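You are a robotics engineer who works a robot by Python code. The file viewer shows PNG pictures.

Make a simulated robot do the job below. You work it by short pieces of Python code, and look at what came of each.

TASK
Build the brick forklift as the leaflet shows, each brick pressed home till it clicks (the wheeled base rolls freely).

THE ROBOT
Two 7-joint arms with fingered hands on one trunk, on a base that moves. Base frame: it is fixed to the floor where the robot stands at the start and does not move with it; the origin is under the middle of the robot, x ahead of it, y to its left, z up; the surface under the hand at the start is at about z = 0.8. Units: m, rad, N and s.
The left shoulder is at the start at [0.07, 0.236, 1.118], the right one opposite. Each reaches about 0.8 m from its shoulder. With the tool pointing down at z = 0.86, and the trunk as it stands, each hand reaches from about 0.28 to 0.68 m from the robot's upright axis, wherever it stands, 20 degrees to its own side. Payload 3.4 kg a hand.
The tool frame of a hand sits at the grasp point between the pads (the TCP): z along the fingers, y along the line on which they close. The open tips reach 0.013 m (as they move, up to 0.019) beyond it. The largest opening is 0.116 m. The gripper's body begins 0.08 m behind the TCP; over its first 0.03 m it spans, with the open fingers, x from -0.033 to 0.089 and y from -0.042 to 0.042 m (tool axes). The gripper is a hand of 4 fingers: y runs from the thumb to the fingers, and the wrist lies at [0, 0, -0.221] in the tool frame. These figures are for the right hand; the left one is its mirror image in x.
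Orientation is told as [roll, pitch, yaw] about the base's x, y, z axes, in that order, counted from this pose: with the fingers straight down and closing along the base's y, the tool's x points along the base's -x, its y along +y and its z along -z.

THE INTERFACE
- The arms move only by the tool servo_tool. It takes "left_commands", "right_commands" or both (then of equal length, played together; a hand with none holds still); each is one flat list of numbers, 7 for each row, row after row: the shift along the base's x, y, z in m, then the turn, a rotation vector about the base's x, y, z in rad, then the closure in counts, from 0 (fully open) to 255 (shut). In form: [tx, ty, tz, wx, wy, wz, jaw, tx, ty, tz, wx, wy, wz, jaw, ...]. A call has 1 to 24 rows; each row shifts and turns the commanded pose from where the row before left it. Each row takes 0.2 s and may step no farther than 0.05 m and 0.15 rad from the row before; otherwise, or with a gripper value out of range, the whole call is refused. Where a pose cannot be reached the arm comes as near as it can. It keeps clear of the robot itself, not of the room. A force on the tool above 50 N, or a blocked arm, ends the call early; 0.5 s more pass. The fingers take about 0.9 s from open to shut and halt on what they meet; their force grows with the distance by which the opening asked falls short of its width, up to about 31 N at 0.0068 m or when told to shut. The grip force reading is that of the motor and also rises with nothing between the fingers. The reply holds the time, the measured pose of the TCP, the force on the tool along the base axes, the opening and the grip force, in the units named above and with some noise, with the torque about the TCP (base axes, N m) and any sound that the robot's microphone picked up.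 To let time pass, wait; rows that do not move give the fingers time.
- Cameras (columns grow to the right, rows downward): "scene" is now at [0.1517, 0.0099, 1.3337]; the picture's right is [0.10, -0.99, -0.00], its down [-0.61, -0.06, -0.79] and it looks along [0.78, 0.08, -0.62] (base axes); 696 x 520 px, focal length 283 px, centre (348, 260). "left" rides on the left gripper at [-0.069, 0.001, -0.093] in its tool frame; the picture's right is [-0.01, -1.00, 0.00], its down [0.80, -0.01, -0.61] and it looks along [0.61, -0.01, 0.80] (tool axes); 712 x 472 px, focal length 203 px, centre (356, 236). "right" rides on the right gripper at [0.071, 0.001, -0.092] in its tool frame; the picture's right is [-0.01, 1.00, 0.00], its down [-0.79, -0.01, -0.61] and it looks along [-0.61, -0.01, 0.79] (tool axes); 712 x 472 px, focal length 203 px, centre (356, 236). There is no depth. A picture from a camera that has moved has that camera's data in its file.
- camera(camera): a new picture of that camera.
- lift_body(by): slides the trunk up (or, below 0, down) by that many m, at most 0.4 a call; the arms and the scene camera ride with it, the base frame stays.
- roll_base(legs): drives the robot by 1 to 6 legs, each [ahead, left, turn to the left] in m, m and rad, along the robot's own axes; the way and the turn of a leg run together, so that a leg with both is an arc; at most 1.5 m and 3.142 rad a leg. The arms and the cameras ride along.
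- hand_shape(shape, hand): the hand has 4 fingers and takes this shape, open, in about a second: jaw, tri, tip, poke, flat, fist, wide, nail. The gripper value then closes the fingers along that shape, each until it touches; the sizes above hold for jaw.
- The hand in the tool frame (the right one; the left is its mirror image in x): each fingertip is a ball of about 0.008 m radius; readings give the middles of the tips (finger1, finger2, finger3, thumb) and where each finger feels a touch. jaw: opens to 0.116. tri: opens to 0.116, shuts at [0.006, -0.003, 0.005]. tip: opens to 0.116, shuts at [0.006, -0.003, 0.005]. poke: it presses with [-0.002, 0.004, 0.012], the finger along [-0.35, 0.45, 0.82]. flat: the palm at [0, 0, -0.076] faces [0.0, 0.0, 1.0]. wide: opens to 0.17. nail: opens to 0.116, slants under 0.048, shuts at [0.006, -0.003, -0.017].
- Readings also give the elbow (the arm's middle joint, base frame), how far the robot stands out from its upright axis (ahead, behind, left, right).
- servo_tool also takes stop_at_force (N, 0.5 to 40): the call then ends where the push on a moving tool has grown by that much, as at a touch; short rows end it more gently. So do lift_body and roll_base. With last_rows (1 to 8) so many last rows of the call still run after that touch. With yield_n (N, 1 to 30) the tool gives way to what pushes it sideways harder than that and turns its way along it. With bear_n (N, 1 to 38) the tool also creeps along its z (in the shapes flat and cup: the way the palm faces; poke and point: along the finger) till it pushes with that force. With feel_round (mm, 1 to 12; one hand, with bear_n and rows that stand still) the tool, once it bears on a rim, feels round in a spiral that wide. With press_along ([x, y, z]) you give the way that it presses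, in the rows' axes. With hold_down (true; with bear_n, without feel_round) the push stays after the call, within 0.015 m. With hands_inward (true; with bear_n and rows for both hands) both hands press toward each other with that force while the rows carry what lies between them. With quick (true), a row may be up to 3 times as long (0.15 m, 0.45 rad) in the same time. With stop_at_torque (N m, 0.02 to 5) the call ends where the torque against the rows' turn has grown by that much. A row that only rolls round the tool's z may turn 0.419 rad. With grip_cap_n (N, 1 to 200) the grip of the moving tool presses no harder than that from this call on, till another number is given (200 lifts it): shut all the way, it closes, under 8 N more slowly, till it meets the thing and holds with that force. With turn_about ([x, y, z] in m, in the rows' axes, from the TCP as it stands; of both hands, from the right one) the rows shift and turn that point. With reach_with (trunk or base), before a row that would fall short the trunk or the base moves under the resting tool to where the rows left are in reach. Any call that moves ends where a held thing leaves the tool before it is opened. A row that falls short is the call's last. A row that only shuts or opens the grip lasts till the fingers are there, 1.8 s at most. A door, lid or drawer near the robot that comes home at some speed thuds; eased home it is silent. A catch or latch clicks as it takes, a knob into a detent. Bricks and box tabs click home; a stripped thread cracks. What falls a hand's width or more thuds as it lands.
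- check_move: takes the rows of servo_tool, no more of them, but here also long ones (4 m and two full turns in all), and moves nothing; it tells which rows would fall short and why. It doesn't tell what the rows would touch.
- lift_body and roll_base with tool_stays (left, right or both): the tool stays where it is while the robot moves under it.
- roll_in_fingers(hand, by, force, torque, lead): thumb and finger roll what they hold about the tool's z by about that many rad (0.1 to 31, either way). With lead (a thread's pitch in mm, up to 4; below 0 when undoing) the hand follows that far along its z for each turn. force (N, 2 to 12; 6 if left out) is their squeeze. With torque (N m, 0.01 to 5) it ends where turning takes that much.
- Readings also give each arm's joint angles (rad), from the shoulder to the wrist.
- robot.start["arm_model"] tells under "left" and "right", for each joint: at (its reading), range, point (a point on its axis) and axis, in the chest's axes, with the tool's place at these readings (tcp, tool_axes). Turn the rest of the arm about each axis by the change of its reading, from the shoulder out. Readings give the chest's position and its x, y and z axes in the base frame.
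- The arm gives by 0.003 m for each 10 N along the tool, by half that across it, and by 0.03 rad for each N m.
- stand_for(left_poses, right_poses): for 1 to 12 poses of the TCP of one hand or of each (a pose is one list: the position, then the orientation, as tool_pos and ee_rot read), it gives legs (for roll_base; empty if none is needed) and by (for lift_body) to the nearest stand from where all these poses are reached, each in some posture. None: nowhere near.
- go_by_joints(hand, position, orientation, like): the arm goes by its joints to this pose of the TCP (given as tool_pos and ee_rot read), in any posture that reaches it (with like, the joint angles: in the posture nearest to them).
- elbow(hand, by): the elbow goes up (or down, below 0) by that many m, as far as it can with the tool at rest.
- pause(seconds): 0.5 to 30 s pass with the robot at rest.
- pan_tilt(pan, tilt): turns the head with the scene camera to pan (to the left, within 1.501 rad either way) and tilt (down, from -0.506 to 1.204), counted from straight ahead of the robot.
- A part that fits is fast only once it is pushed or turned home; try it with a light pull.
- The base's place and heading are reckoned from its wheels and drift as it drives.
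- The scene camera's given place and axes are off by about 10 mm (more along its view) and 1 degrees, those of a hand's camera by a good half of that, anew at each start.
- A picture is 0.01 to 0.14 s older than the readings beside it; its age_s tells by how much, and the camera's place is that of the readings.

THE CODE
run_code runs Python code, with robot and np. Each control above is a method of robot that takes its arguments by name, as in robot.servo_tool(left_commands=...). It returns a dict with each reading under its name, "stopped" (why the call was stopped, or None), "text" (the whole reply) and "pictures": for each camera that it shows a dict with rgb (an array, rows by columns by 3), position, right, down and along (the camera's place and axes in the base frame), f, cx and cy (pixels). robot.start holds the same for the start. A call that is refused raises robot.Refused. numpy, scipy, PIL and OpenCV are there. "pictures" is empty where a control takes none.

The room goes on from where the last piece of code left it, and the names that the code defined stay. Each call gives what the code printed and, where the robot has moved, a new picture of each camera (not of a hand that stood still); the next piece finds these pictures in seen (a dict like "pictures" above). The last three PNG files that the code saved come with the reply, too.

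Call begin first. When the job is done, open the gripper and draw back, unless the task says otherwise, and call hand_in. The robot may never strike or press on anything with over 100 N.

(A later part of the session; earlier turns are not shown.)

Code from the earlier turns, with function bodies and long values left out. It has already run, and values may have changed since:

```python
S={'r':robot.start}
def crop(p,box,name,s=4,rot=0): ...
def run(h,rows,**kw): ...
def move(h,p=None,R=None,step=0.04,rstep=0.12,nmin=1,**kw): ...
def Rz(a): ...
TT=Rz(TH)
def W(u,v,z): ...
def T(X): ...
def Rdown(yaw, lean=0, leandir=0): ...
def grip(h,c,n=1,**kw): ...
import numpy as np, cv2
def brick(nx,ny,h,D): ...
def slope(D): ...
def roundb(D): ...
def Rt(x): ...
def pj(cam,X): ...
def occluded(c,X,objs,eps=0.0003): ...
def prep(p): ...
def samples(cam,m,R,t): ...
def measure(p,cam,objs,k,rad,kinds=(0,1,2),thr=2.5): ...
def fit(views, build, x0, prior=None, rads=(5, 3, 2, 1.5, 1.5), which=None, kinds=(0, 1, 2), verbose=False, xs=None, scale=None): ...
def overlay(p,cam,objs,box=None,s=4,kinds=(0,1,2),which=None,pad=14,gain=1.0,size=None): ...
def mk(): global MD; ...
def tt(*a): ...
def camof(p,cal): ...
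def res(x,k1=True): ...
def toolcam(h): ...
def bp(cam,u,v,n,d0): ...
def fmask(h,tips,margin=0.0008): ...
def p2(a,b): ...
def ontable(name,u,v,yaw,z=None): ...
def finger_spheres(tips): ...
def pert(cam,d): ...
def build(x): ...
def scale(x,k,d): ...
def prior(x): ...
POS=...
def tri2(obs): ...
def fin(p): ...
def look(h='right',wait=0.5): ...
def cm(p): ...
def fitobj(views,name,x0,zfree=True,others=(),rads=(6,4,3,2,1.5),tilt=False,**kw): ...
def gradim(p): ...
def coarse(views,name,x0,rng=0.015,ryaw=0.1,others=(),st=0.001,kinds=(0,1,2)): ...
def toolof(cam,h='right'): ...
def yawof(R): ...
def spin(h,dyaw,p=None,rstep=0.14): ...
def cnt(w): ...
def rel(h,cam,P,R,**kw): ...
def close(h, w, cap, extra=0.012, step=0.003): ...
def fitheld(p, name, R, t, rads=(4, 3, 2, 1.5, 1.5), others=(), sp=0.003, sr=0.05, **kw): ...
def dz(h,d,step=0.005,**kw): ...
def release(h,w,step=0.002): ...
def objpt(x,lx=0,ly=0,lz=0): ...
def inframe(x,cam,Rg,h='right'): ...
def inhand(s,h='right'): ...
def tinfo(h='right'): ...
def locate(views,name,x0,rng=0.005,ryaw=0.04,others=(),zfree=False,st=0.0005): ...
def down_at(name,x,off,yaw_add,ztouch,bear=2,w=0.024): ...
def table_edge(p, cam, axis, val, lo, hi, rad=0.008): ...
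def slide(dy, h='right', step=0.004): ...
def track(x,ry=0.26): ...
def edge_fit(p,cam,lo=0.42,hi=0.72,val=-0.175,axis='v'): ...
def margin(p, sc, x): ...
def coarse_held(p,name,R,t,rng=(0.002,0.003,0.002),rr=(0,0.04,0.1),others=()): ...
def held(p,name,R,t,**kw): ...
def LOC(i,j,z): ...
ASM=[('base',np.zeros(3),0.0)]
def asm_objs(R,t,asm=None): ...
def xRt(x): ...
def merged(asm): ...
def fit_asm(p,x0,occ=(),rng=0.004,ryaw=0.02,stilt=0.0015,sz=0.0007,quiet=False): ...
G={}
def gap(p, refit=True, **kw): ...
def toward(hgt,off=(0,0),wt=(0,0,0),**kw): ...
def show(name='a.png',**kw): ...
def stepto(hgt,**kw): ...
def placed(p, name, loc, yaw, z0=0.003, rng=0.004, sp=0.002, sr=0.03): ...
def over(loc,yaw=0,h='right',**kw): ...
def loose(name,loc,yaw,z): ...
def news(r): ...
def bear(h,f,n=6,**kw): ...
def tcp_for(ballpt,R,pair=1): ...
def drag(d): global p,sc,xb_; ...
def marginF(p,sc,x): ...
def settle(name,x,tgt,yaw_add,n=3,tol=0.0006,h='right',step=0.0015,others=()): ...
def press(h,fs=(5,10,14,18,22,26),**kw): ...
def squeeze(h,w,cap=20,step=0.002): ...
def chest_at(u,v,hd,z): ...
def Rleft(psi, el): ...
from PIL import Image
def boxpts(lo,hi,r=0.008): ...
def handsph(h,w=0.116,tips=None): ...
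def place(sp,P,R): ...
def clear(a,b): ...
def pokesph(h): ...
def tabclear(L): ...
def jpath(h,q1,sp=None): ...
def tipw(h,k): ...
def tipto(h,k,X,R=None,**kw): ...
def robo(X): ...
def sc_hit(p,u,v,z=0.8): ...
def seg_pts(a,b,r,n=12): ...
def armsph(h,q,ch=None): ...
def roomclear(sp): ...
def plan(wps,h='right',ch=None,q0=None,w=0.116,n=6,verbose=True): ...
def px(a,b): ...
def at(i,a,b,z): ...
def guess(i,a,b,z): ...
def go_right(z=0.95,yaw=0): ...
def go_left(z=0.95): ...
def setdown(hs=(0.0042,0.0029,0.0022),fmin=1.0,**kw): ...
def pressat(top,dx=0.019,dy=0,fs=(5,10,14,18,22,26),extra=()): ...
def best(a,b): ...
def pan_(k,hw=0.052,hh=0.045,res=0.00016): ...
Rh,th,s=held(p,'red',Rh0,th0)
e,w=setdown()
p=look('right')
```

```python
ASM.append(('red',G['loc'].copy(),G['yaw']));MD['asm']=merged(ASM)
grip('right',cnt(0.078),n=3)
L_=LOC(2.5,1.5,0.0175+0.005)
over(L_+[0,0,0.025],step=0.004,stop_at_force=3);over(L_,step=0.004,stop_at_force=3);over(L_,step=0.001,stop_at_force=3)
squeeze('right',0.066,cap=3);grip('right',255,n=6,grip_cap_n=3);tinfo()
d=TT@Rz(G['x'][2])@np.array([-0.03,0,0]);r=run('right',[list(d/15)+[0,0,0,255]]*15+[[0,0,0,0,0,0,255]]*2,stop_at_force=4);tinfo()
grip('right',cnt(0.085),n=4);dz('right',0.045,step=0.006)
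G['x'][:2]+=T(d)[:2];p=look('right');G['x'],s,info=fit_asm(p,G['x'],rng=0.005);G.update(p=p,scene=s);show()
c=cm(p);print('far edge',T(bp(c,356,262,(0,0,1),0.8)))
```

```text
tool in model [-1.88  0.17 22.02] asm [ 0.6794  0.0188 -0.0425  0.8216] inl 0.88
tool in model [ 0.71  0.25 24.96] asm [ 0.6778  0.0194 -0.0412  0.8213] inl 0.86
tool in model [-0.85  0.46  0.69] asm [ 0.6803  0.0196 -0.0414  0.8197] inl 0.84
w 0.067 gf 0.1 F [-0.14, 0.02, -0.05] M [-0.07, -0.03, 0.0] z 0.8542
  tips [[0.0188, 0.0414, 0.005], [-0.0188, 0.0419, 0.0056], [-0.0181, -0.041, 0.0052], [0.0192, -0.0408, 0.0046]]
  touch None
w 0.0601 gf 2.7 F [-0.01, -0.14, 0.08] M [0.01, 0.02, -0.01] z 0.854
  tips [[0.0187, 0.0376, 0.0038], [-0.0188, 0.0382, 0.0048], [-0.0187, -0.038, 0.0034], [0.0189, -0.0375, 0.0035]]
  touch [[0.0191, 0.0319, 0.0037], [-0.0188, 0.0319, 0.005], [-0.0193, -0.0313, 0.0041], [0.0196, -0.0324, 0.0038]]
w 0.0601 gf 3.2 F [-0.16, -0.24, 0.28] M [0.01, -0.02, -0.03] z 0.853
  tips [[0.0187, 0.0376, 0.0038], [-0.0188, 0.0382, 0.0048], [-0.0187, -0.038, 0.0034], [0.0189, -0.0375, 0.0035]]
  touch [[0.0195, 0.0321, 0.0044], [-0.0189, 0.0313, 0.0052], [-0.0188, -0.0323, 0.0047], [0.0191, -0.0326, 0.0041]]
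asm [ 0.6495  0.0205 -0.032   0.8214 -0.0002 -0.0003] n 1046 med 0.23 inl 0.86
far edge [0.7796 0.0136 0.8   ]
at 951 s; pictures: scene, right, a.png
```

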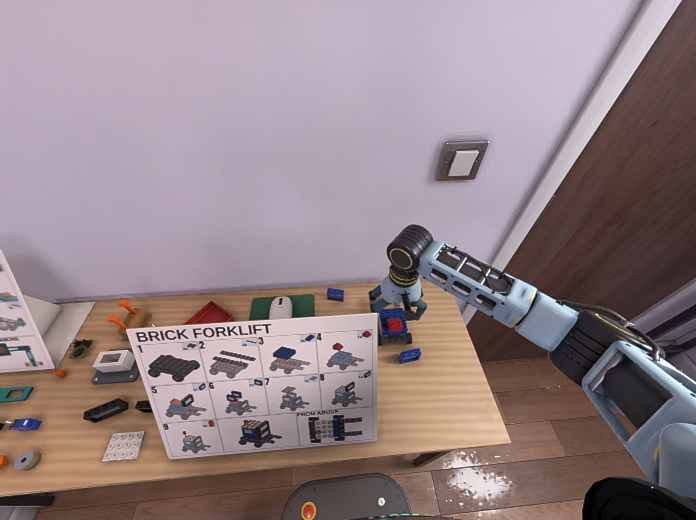

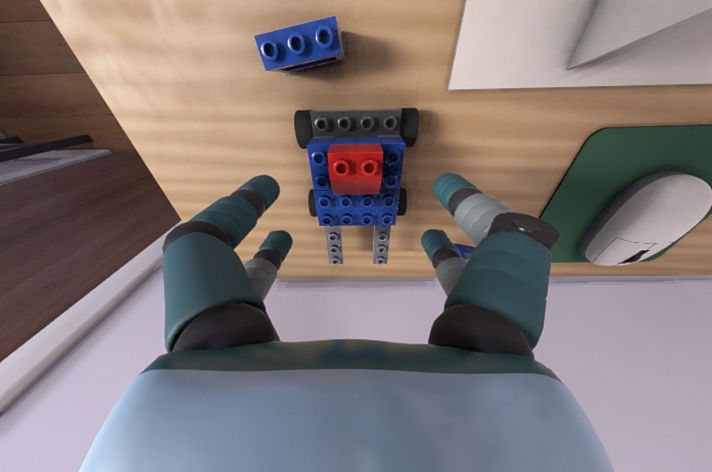

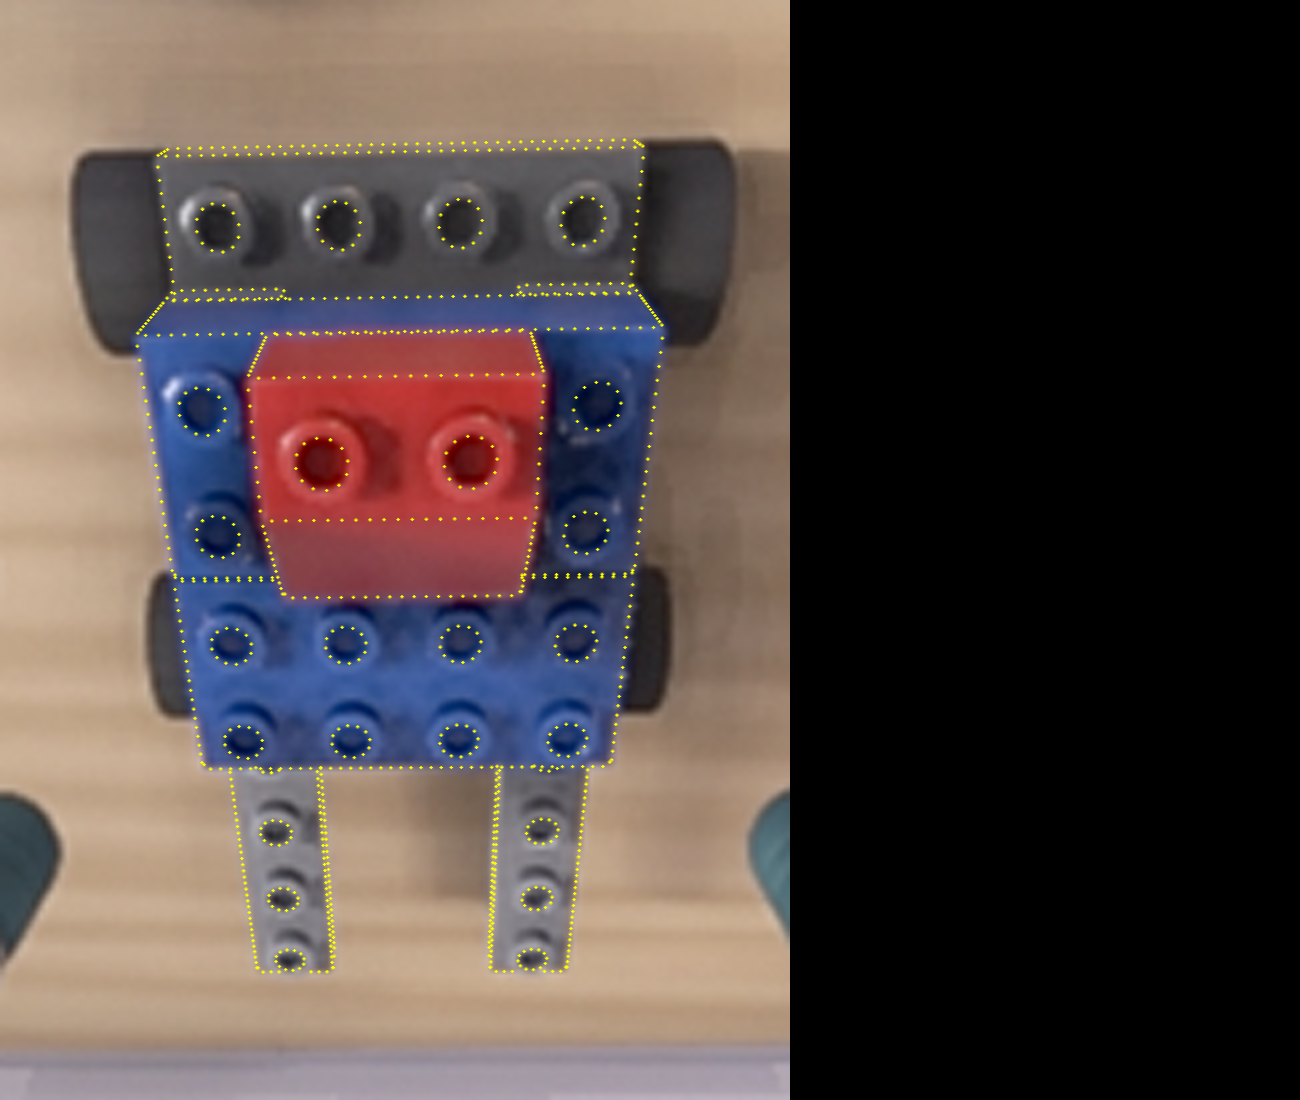

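```python
go_left()
x=POS['w1'].copy();Rg=Rdown(x[2]-np.pi/2)
plan([(objpt(x,0,-0.019,0.10),Rg),(objpt(x,0,-0.019,0.035),Rg)],w=0.076)
grip('right',cnt(0.076),n=3,grip_cap_n=10)
move('right',objpt(x,0,-0.019,0.10),Rg,step=0.02)
p=look('right');x,sc=locate([p],'win4',x,rng=0.01,ryaw=0.04)
p,x,sc=settle('win4',x,(0,-0.019,0.065),-np.pi/2,step=0.006,tol=0.001);POS['w1']=x
Image.fromarray(overlay(p,*sc[0],size=(1200,900),gain=1.8,pad=20)).save('a.png')
```

```text
drive [-0.0289  0.174  -0.013 ] None []
drive [-0.0389  0.7174 -0.004 ] None []
drive [0.0584 0.7176 0.203 ] None []
[0.4517 0.6838 0.9492] [0.658, 0.611, -0.995, 2.051, 0.901, -1.826, -0.244] [0.2058, 0.6907, 1.2895]
[0.533 0.69  0.899] q [ 1.17  0.6  -1.59  1.61  1.23 -1.35 -0.65] err 0.0000 margin 0.53 hand e1,e2,wall [ 87. 167. 214.] arm [ 73. 242. 227.]
[0.533 0.69  0.834] q [ 0.98  0.52 -1.5   1.45  1.08 -1.29 -0.73] err 0.0000 margin 0.66 hand e1,e2,wall [ 89. 146. 214.] arm [ 52. 216. 227.]
win4 u,v,yaw,z [0.5188 0.6777 1.9034 0.7993] tilt [-0. -0.] n 232 med 0.24 inl 0.94
win4 u,v,yaw,z [0.5188 0.6777 1.8984 0.7993] tilt [ 0. -0.] n 234 med 0.18 inl 0.93
tool in obj frame [  8.9308 -16.5588 102.0049] [-0.0057 -0.0004  0.0093]
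win4 u,v,yaw,z [0.5179 0.6784 1.9008 0.7993] tilt [ 0. -0.] n 230 med 0.24 inl 0.87
tool in obj frame [ -0.8484 -17.7085  63.5924] [0.0027 0.0007 0.0011]
win4 u,v,yaw,z [0.5184 0.6797 1.8934 0.7993] tilt [0. 0.] n 228 med 0.31 inl 0.88
tool in obj frame [ -0.0911 -18.5289  64.2974] [0.0059 0.0011 0.0086]
at 974 s; pictures: scene, right, left, a.png
```

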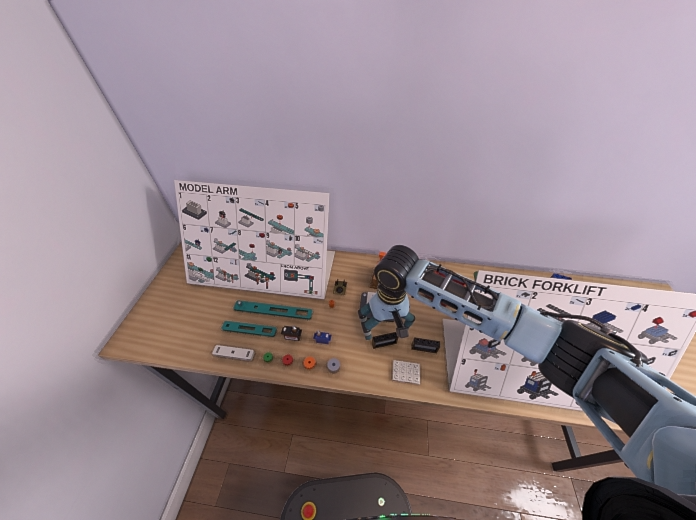

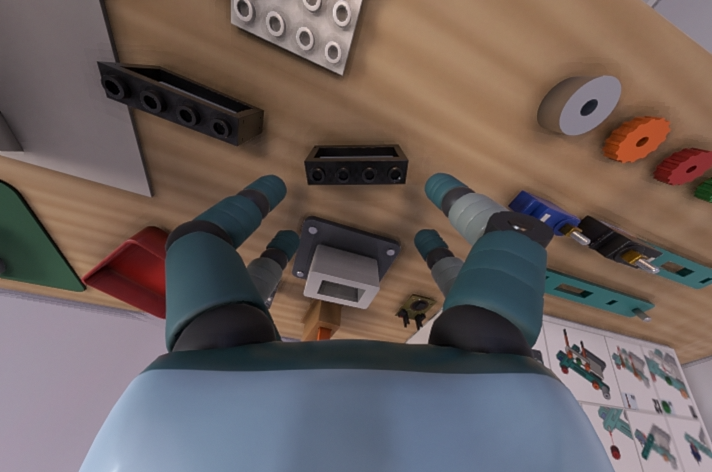

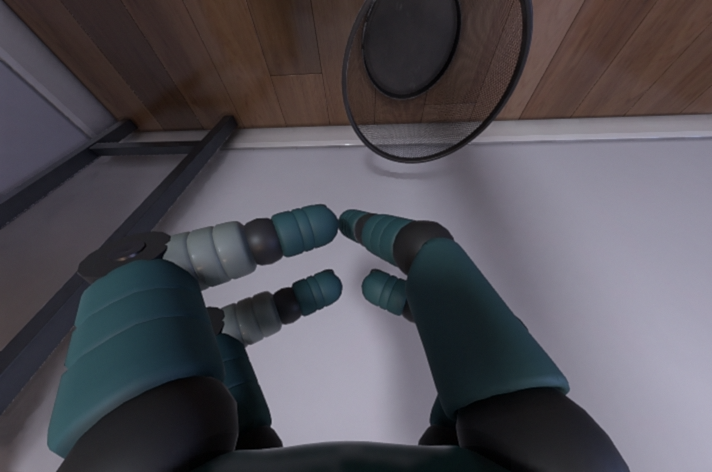

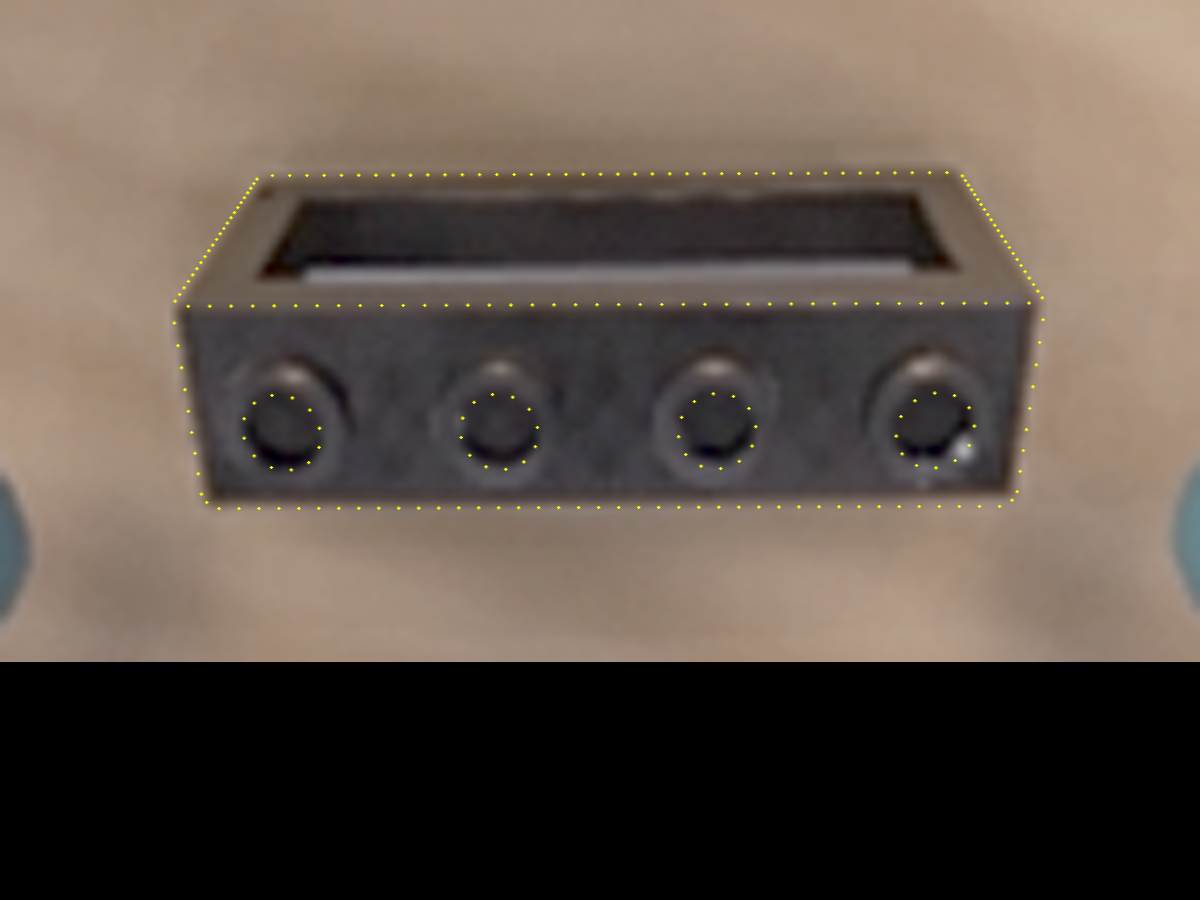

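```python
p,x,sc=settle('win4',x,(0,-0.019,0.035),-np.pi/2,step=0.004,tol=0.0006,n=4);POS['w1']=x
Rh0,th0=inhand(sc[0]);print(th0)
squeeze('right',0.066,cap=3)
grip('right',255,n=10,grip_cap_n=3);tinfo()
dz('right',0.012,step=0.003);tinfo()
p=look('right');Rh,th,s=held(p,'win4',Rh0,th0);Image.fromarray(overlay(p,*s,size=(1200,900),gain=1.8,pad=30)).save('a.png')
```

```text
win4 u,v,yaw,z [0.5184 0.6797 1.8936 0.7993] tilt [0. 0.] n 230 med 0.29 inl 0.88
tool in obj frame [ -0.0812 -18.5211  64.3188] [0.0059 0.0011 0.0084]
win4 u,v,yaw,z [0.5188 0.6781 1.9029 0.7993] tilt [-0.  0.] n 227 med 0.24 inl 0.89
tool in obj frame [ -0.5325 -19.6991  36.358 ] [-0.0075  0.0046 -0.0087]
win4 u,v,yaw,z [0.518  0.6785 1.8959 0.7993] tilt [0. 0.] n 229 med 0.25 inl 0.89
tool in obj frame [  0.1512 -19.1879  34.6331] [ 0.0013 -0.0049  0.0046]
[ 0.0194 -0.0001  0.0345]
w 0.0663 gf 0.0 F [-0.07, 0.07, -0.03] M [0.0, -0.01, -0.03] z 0.8336
  tips [[0.0191, 0.0414, 0.0043], [-0.0185, 0.0411, 0.005], [-0.0188, -0.0411, 0.0052], [0.0187, -0.0416, 0.0039]]
  touch None
w 0.0403 gf 3.0 F [0.04, 0.01, -0.03] M [-0.02, 0.02, -0.02] z 0.8336
  tips [[0.0191, 0.0401, 0.0044], [-0.0187, 0.007, 0.0047], [-0.0188, -0.0081, 0.0043], [0.0191, -0.0387, 0.0049]]
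  touch [[0.0181, 0.0321, 0.0055], None, None, [0.0186, -0.0309, 0.0052]]
w 0.0386 gf 2.5 F [1.0, -0.2, -0.1] M [0.01, -0.02, -0.04] z 0.8441
  tips [[0.0187, 0.039, 0.0049], [-0.0195, 0.0052, 0.0054], [-0.0192, -0.0065, 0.0044], [0.019, -0.0372, 0.0045]]
  touch [[0.0187, 0.0335, 0.005], None, None, [0.02, -0.0308, 0.0042]]
held win4 t [19.3828  0.6198 35.4442] rot vs guess [ 0.002   0.0237 -0.0073] sd [0.1374 0.1599 0.3415 6.1546 5.1403 4.1113] n 194 med 0.22 inl 0.86
   rot in hand vs ref [ 0.0019  0.0037 -0.0073]
at 985 s; pictures: scene, right, a.png
```

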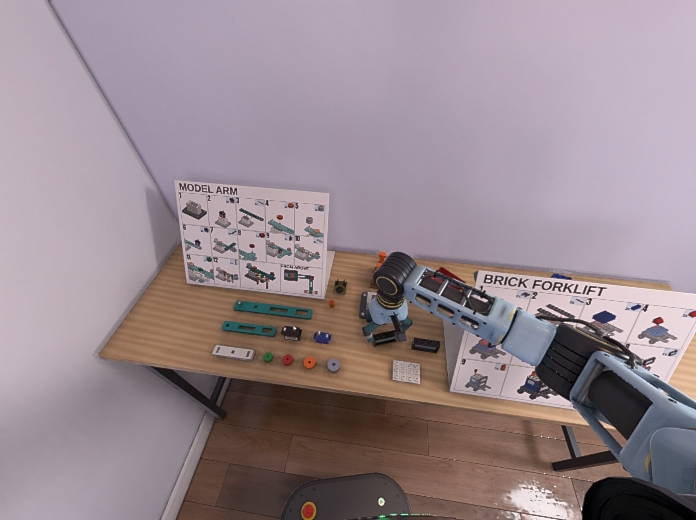

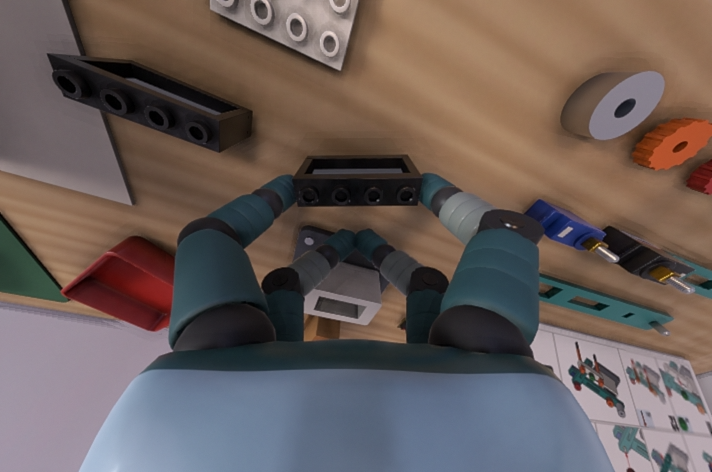

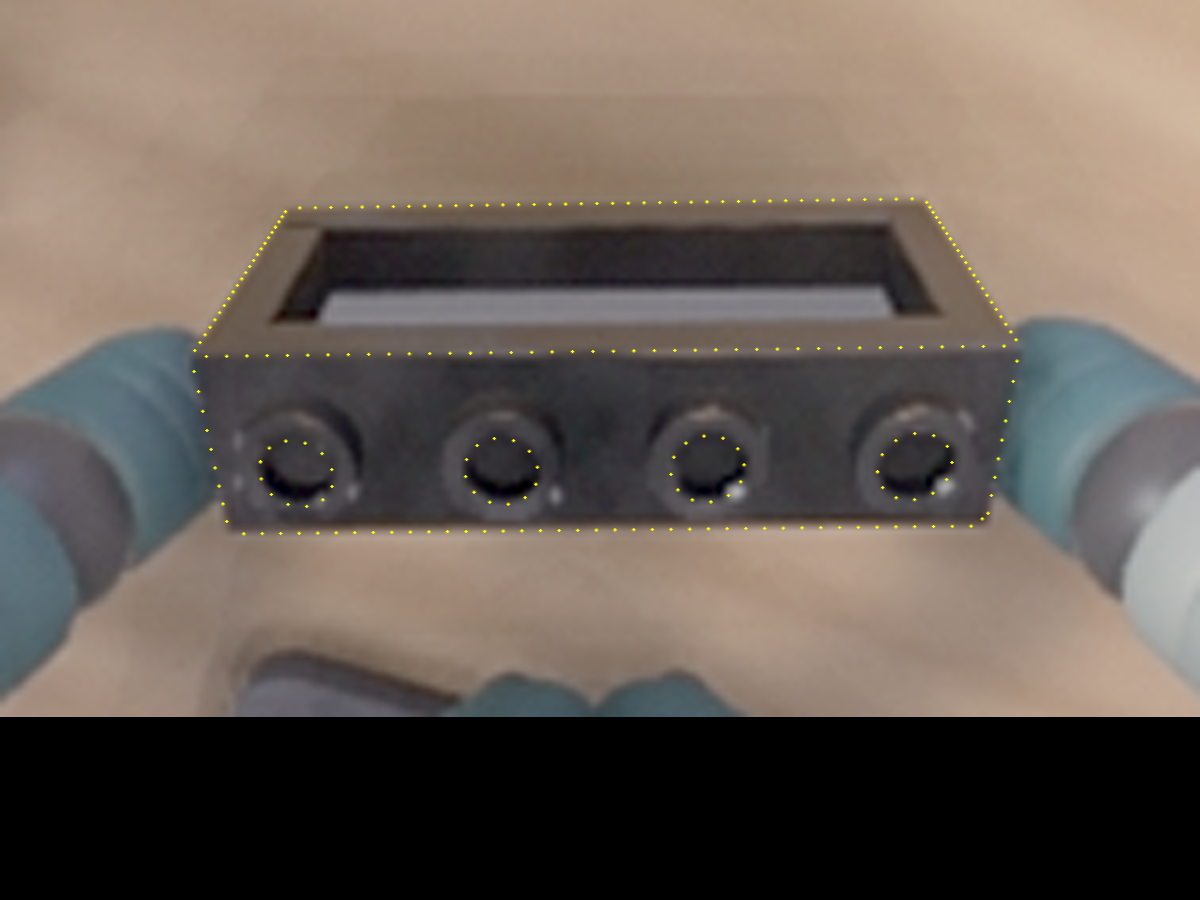

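```python
go_right();tinfo()
p=look('right');Rh,th,s=held(p,'win4',Rh,th)
G.update(name='win4',Rh=Rh,th=th,Rh0=Rh,th0=th,loc=LOC(5,1.5,0.0064),yaw=np.pi/2,h='right')
plan([(W(0.64,0.0,0.945),Rdown(-0.03)),(W(0.708,0.02,0.925),Rdown(-0.03))],w=0.064)
move('right',W(0.64,0.0,0.945),Rdown(-0.03),step=0.02)
move('right',W(0.705,0.018,0.935),Rdown(-0.03),step=0.012)
e,w=gap(look('right'),rng=0.010);show()
```

```text
drive [-0.0356  0.7204 -0.002 ] None []
{'e1': np.float64(0.10757518462815314), 'e2': np.float64(0.4518634231842325), 'wall': np.float64(0.40625655562726504)} [[0.0186, 0.0329, 0.0047], None, None, [0.0193, -0.0308, 0.005]]
drive [-0.0337  0.1721 -0.003 ] None []
drive [0.1815 0.1748 0.001 ] None []
[ 0.5634 -0.0886  0.9478] [0.524, 1.127, -0.81, 2.131, 1.122, -1.585, -0.74]
w 0.0386 gf 3.1 F [0.6, -0.3, 0.6] M [0.02, 0.03, 0.02] z 0.9478
  tips [[0.0187, 0.039, 0.0049], [-0.0195, 0.0052, 0.0054], [-0.0192, -0.0065, 0.0044], [0.019, -0.0372, 0.0045]]
  touch [[0.0186, 0.0335, 0.0057], None, None, [0.0189, -0.0311, 0.0048]]
held win4 t [19.1026  0.5099 35.572 ] rot vs guess [ 0.0018 -0.0075 -0.0001] sd [0.1355 0.1685 0.3339 5.8798 4.5945 3.7324] n 193 med 0.18 inl 0.93
   rot in hand vs ref [ 0.0018 -0.0075 -0.0001]
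[ 0.64  -0.     0.945] q [ 1.28  0.8  -1.59  1.76  1.33 -1.39 -0.55] err 0.0000 margin 0.44 hand e1,e2,wall [ 58. 792. 110.] arm [113. 820. 120.]
[0.708 0.02  0.925] q [ 1.25  0.56 -1.55  1.36  1.34 -1.37 -0.72] err 0.0000 margin 0.62 hand e1,e2,wall [ 64. 769.  42.] arm [115. 790.  52.]
held win4 t [19.0869  0.5312 35.4234] rot vs guess [-0.0028 -0.0029 -0.0017] sd [0.1309 0.1479 0.3062 4.894  4.4338 3.5244] n 194 med 0.19 inl 0.92
asm [ 0.6466  0.0163 -0.0458  0.8227  0.      0.0006] n 752 med 0.27 inl 0.83
  GAP mm [-2.71  5.23 62.45] rot [ 0.0011 -0.0026  0.0213]
at 1007 s; pictures: scene, right, left, a.png
```

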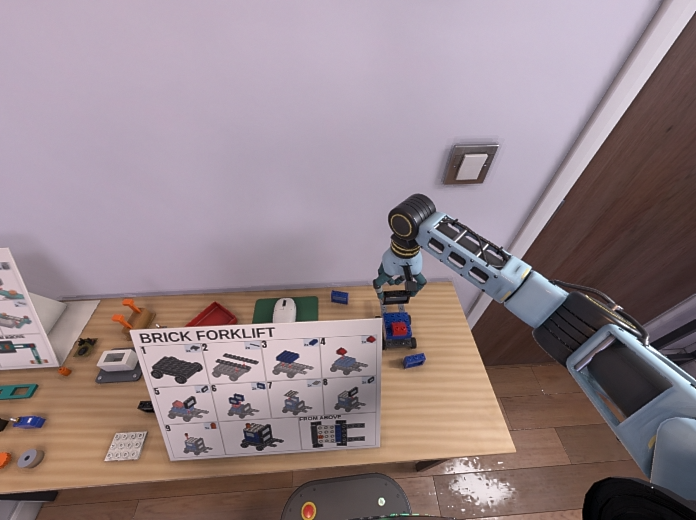

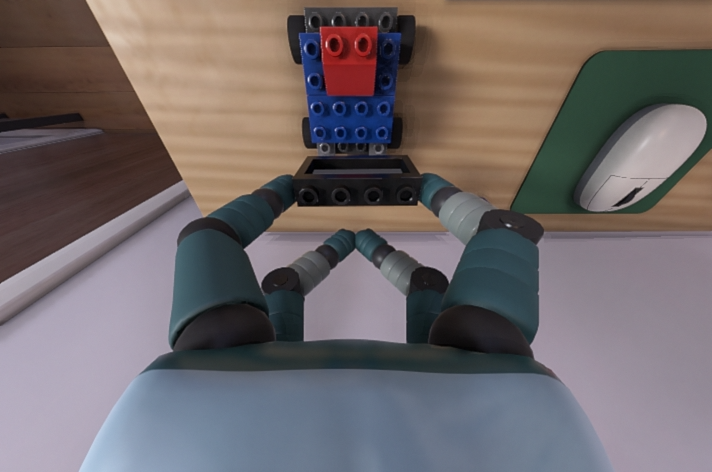

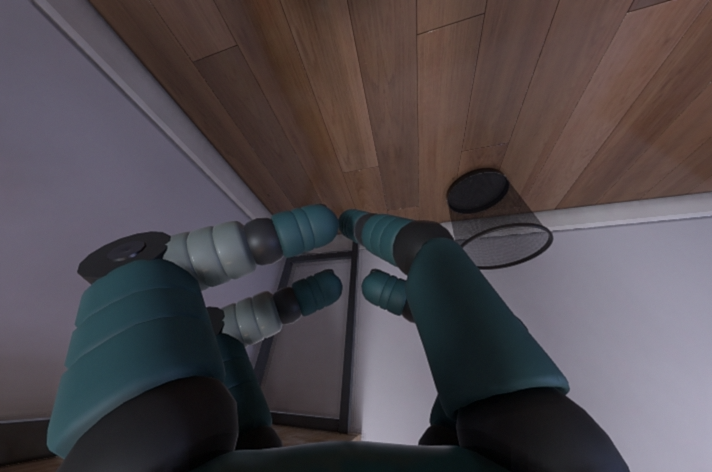

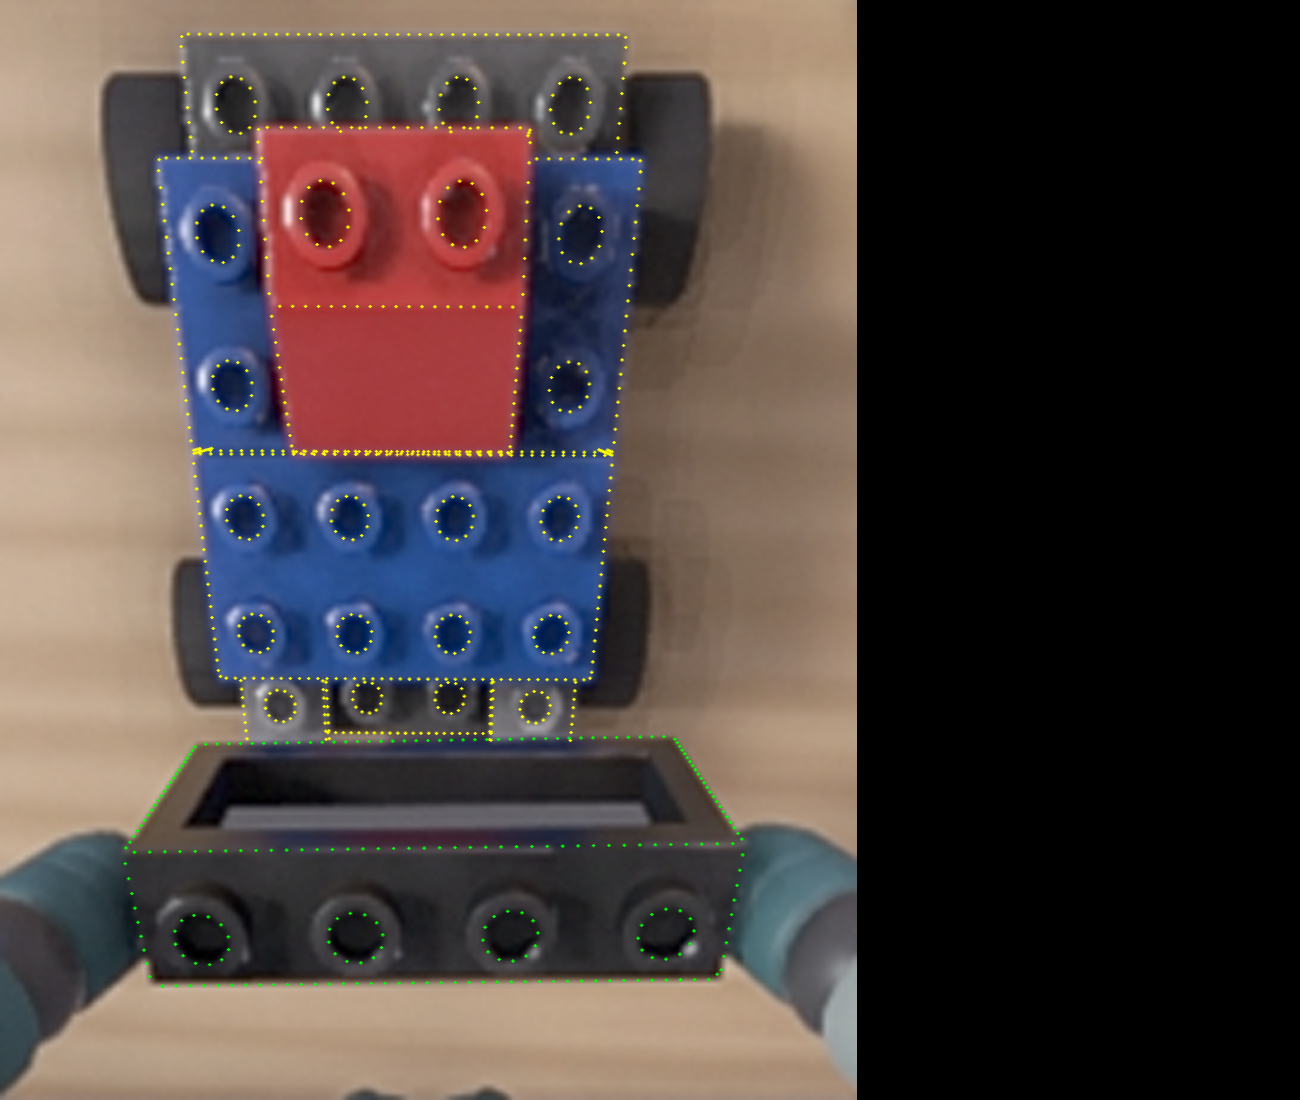

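```python
G['Rh0'],G['th0']=G['Rh'],G['th']
toward(0.03,off=(0.003,0),step=0.005,stop_at_force=3);gap(look('right'),rng=0.003,ryaw=0.02)
toward(0.008,off=(0.003,0),step=0.002,stop_at_force=2);gap(look('right'),rng=0.003,ryaw=0.02)
stepto(0.0065,off=(0.001,0));e,w=stepto(0.0057,off=(0.0003,0));show(gain=1.8)
```

```text
held win4 t [19.1064  0.5561 35.4478] rot vs guess [-0.0007  0.0012 -0.0002] sd [0.1331 0.1463 0.3047 4.7998 4.4351 3.4656] n 196 med 0.19 inl 0.87
asm [ 0.6462  0.0152 -0.0487  0.8204  0.      0.0001] n 741 med 0.29 inl 0.80
  GAP mm [ 3.47  0.59 30.72] rot [0.008  0.0023 0.0036]
held win4 t [18.7901  0.5362 35.3054] rot vs guess [-0.0003 -0.0098 -0.0009] sd [0.1421 0.1697 0.3169 5.2671 4.3886 3.6385] n 190 med 0.22 inl 0.91
asm [ 0.6464  0.0164 -0.0468  0.8212  0.      0.    ] n 653 med 0.26 inl 0.82
  GAP mm [ 2.43 -0.51  7.88] rot [-0.004  -0.0067 -0.0053]
held win4 t [18.7614  0.5235 35.276 ] rot vs guess [ 0.0001 -0.0016  0.0006] sd [0.2449 0.1964 0.332  5.911  7.2081 4.0837] n 148 med 0.22 inl 0.86
asm [ 0.6462  0.0171 -0.0477  0.8209  0.0002  0.0001] n 655 med 0.28 inl 0.83
  GAP mm [1.46 0.16 6.1 ] rot [-0.0034 -0.0064  0.0036]
  F [-0.17, 0.01, 0.06] M [-0.01, 0.01, 0.0]
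held win4 t [18.6015  0.5452 35.4406] rot vs guess [-0.0005 -0.004   0.0002] sd [0.2757 0.2211 0.3464 6.3349 7.5264 4.1044] n 150 med 0.26 inl 0.83
asm [ 0.647   0.0157 -0.0454  0.8211  0.0001 -0.    ] n 671 med 0.26 inl 0.81
  GAP mm [0.35 0.18 5.95] rot [ 0.0034 -0.0005 -0.006 ]
  F [-0.18, 0.19, -0.52] M [-0.03, 0.0, 0.01]
at 1015 s; pictures: scene, right, a.png
```

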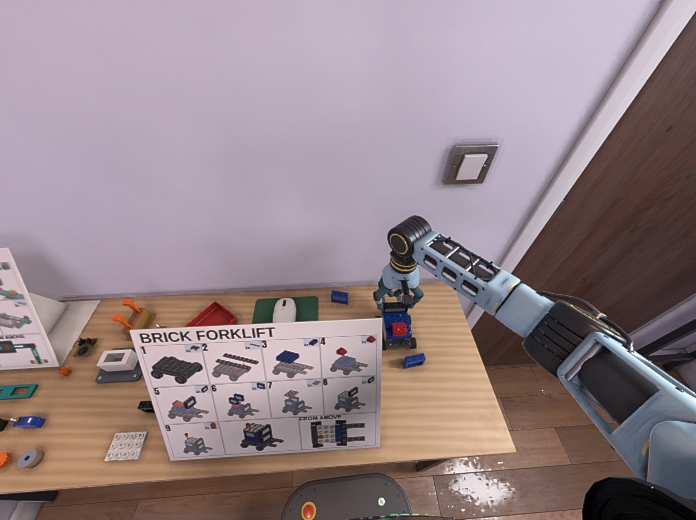

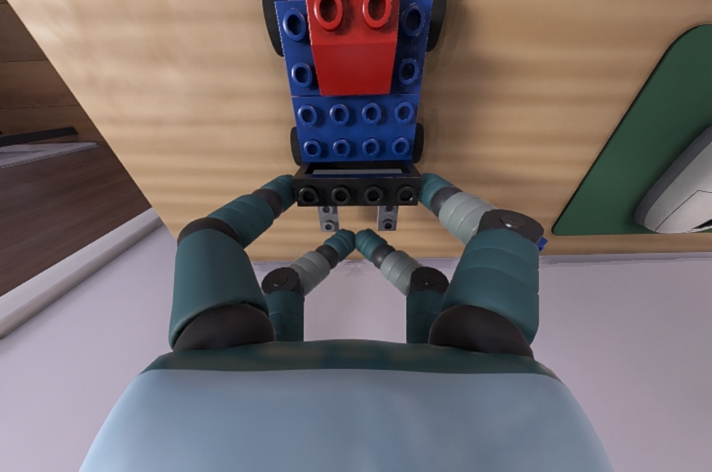

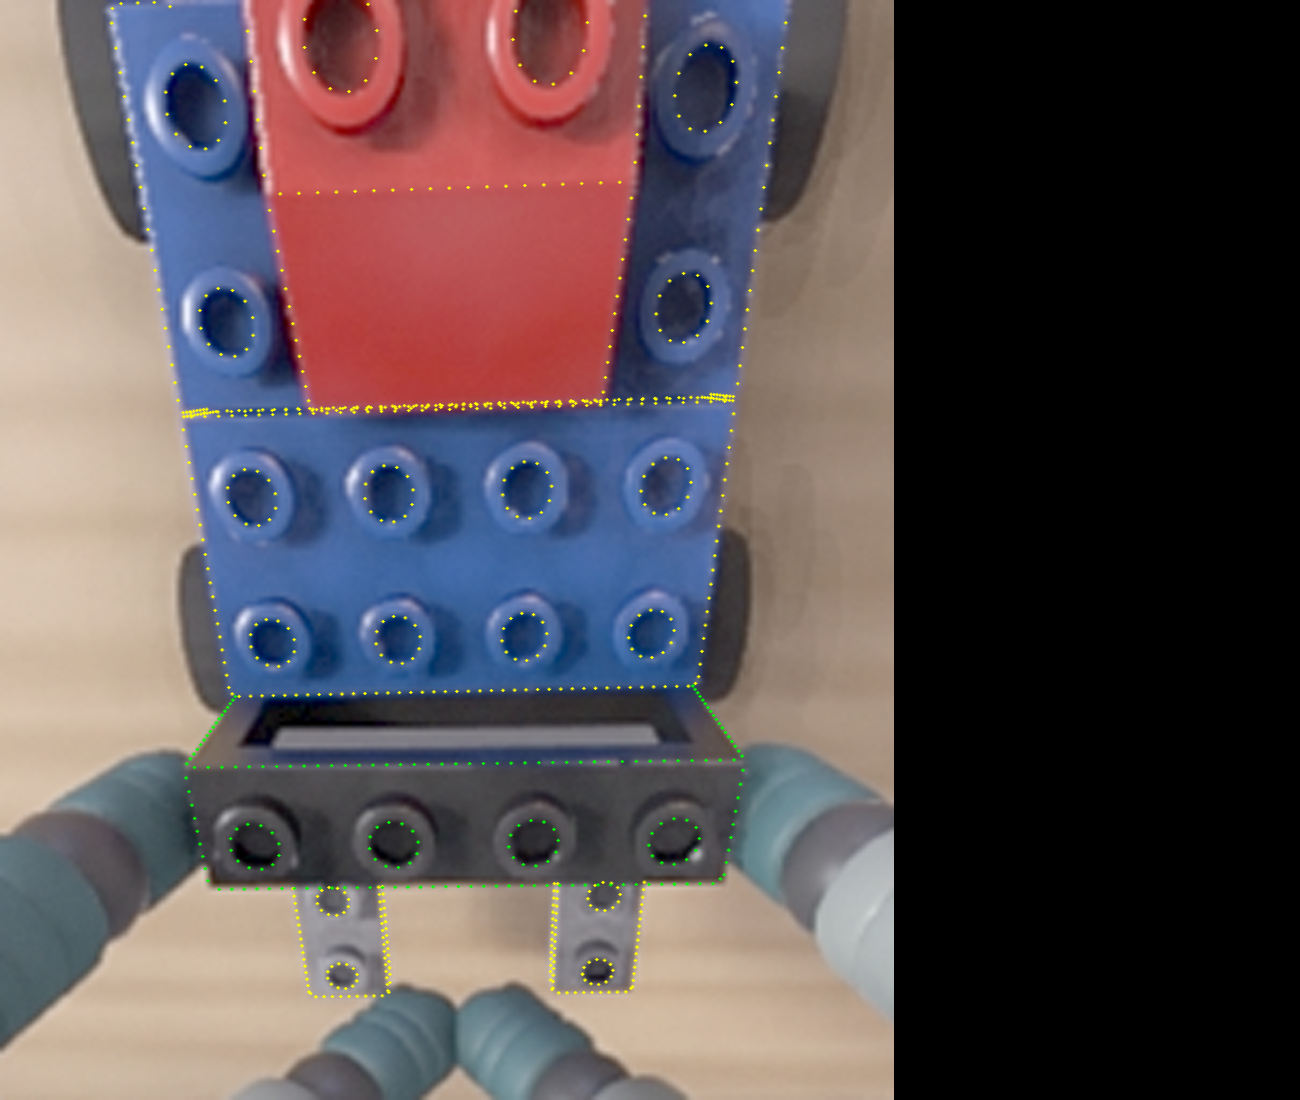

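```python
e,w=setdown(hs=(0.0043,0.0031,0.0024),off=(0.0001,0));print(G['x']);tinfo();show(gain=1.8)
```

```text
held win4 t [18.6071  0.5372 35.2647] rot vs guess [0.0004 0.0002 0.0011] sd [0.2854 0.2284 0.341  6.4324 7.593  4.1821] n 141 med 0.22 inl 0.89
asm [ 0.6464  0.0159 -0.0443  0.8213 -0.      0.0002] n 674 med 0.26 inl 0.82
  GAP mm [ 0.39 -0.36  4.66] rot [0.0042 0.0025 0.0008]
  F [-0.1, -0.19, 0.23] M [0.02, -0.02, 0.01]
held win4 t [18.7339  0.5426 34.8974] rot vs guess [-0.0012  0.0055 -0.0013] sd [0.2828 0.2279 0.3467 6.513  7.5563 4.2273] n 138 med 0.23 inl 0.90
asm [ 0.6449  0.0159 -0.0425  0.8215 -0.     -0.    ] n 670 med 0.27 inl 0.82
  GAP mm [1.2  0.03 3.18] rot [-0.0056  0.0003  0.0004]
  F [-0.12, -0.23, 0.56] M [0.0, 0.03, 0.01]
held win4 t [18.9063  0.383  34.5013] rot vs guess [-0.001   0.0112 -0.0007] sd [0.3324 0.2601 0.386  6.9553 7.8027 4.6003] n 138 med 0.30 inl 0.80
asm [ 0.6429  0.0157 -0.043   0.8217  0.0001 -0.0001] n 692 med 0.29 inl 0.79
  GAP mm [2.01 0.15 2.96] rot [0.0034 0.0141 0.002 ]
  F [-0.1, -0.53, 2.02] M [0.01, 0.01, 0.05]
[ 0.6429  0.0157 -0.043   0.8217  0.0001 -0.0001]
w 0.0387 gf 2.9 F [-0.1, -0.53, 2.02] M [0.01, 0.01, 0.05] z 0.8751
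  tips [[0.0187, 0.039, 0.0049], [-0.0195, 0.0052, 0.0054], [-0.0192, -0.0065, 0.0044], [0.019, -0.0372, 0.0045]]
  touch [[0.0192, 0.032, 0.0047], None, None, [0.0192, -0.0318, 0.0047]]
at 1019 s; pictures: scene, right, a.png
```

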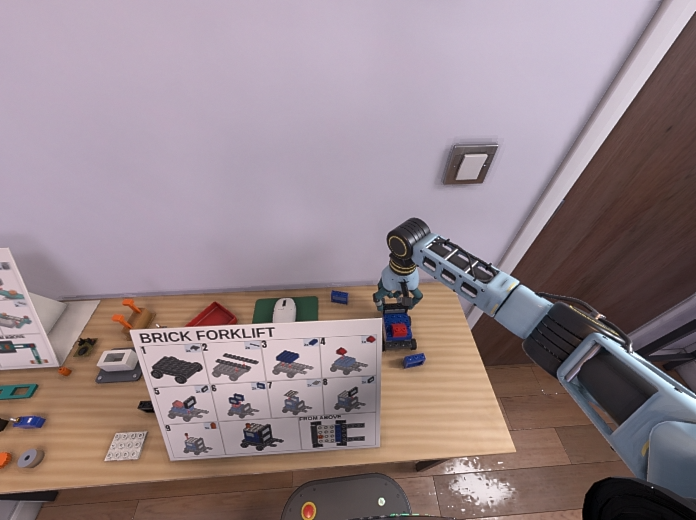

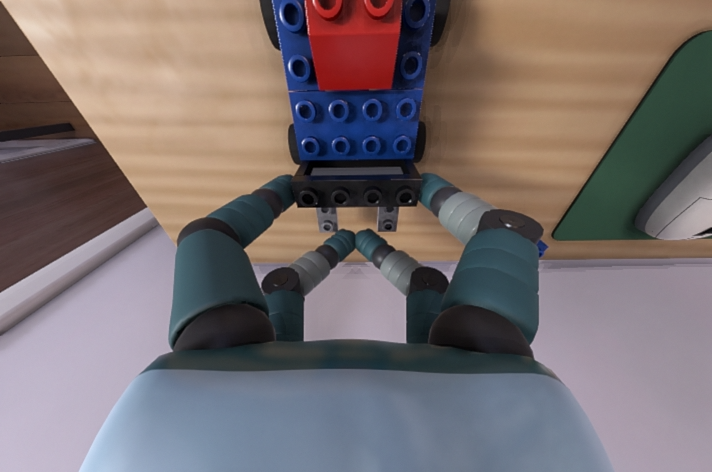

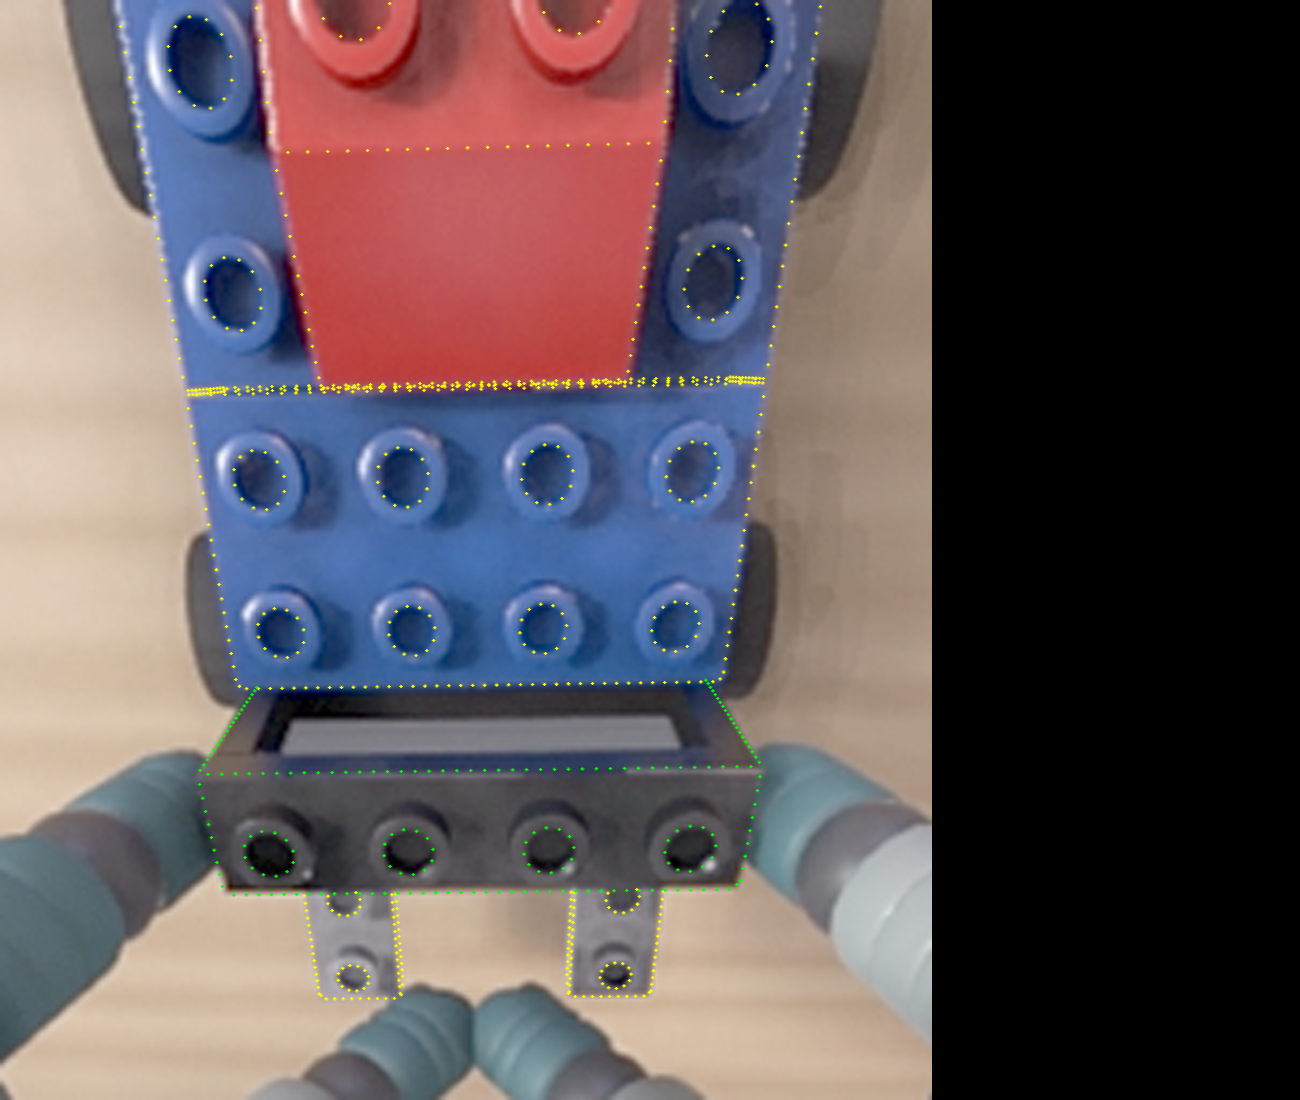

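```python
cam_,objs_=s if False else (toolcam('right'),[(MD['win4'],Rh,th)])
box=(285,140,430,220);im=overlay(p,cam_,objs_,box=box,s=8,gain=1.8);Image.fromarray(im).save('a.png')
def onface(cam_,R,t,u,v):
    c=(cam_[1]-t)@R;n=R[:,1]*np.sign(c[1]);X=bp(cam_,u,v,n,n@t+0.00777);return (X-t)@R
# sample the face in its own plane
sg=np.sign(((cam_[1]-th)@Rh)[1]);xs=np.arange(-0.034,0.034,0.0001);zs=np.arange(0.042,-0.002,-0.0001);XX,ZZ=np.meshgrid(xs,zs)
uv=pj(cam_,np.stack([XX,np.full_like(XX,sg*0.00777),ZZ],-1)@Rh.T+th).astype(np.float32);f=cv2.remap(p['rgb'],uv[...,0],uv[...,1],cv2.INTER_CUBIC);f=(255*(f/255.)**0.55).astype(np.uint8)
Image.fromarray(cv2.resize(f,None,fx=2,fy=2)).save('b.png')
```

```text
at 1019 s; pictures: a.png, b.png
```

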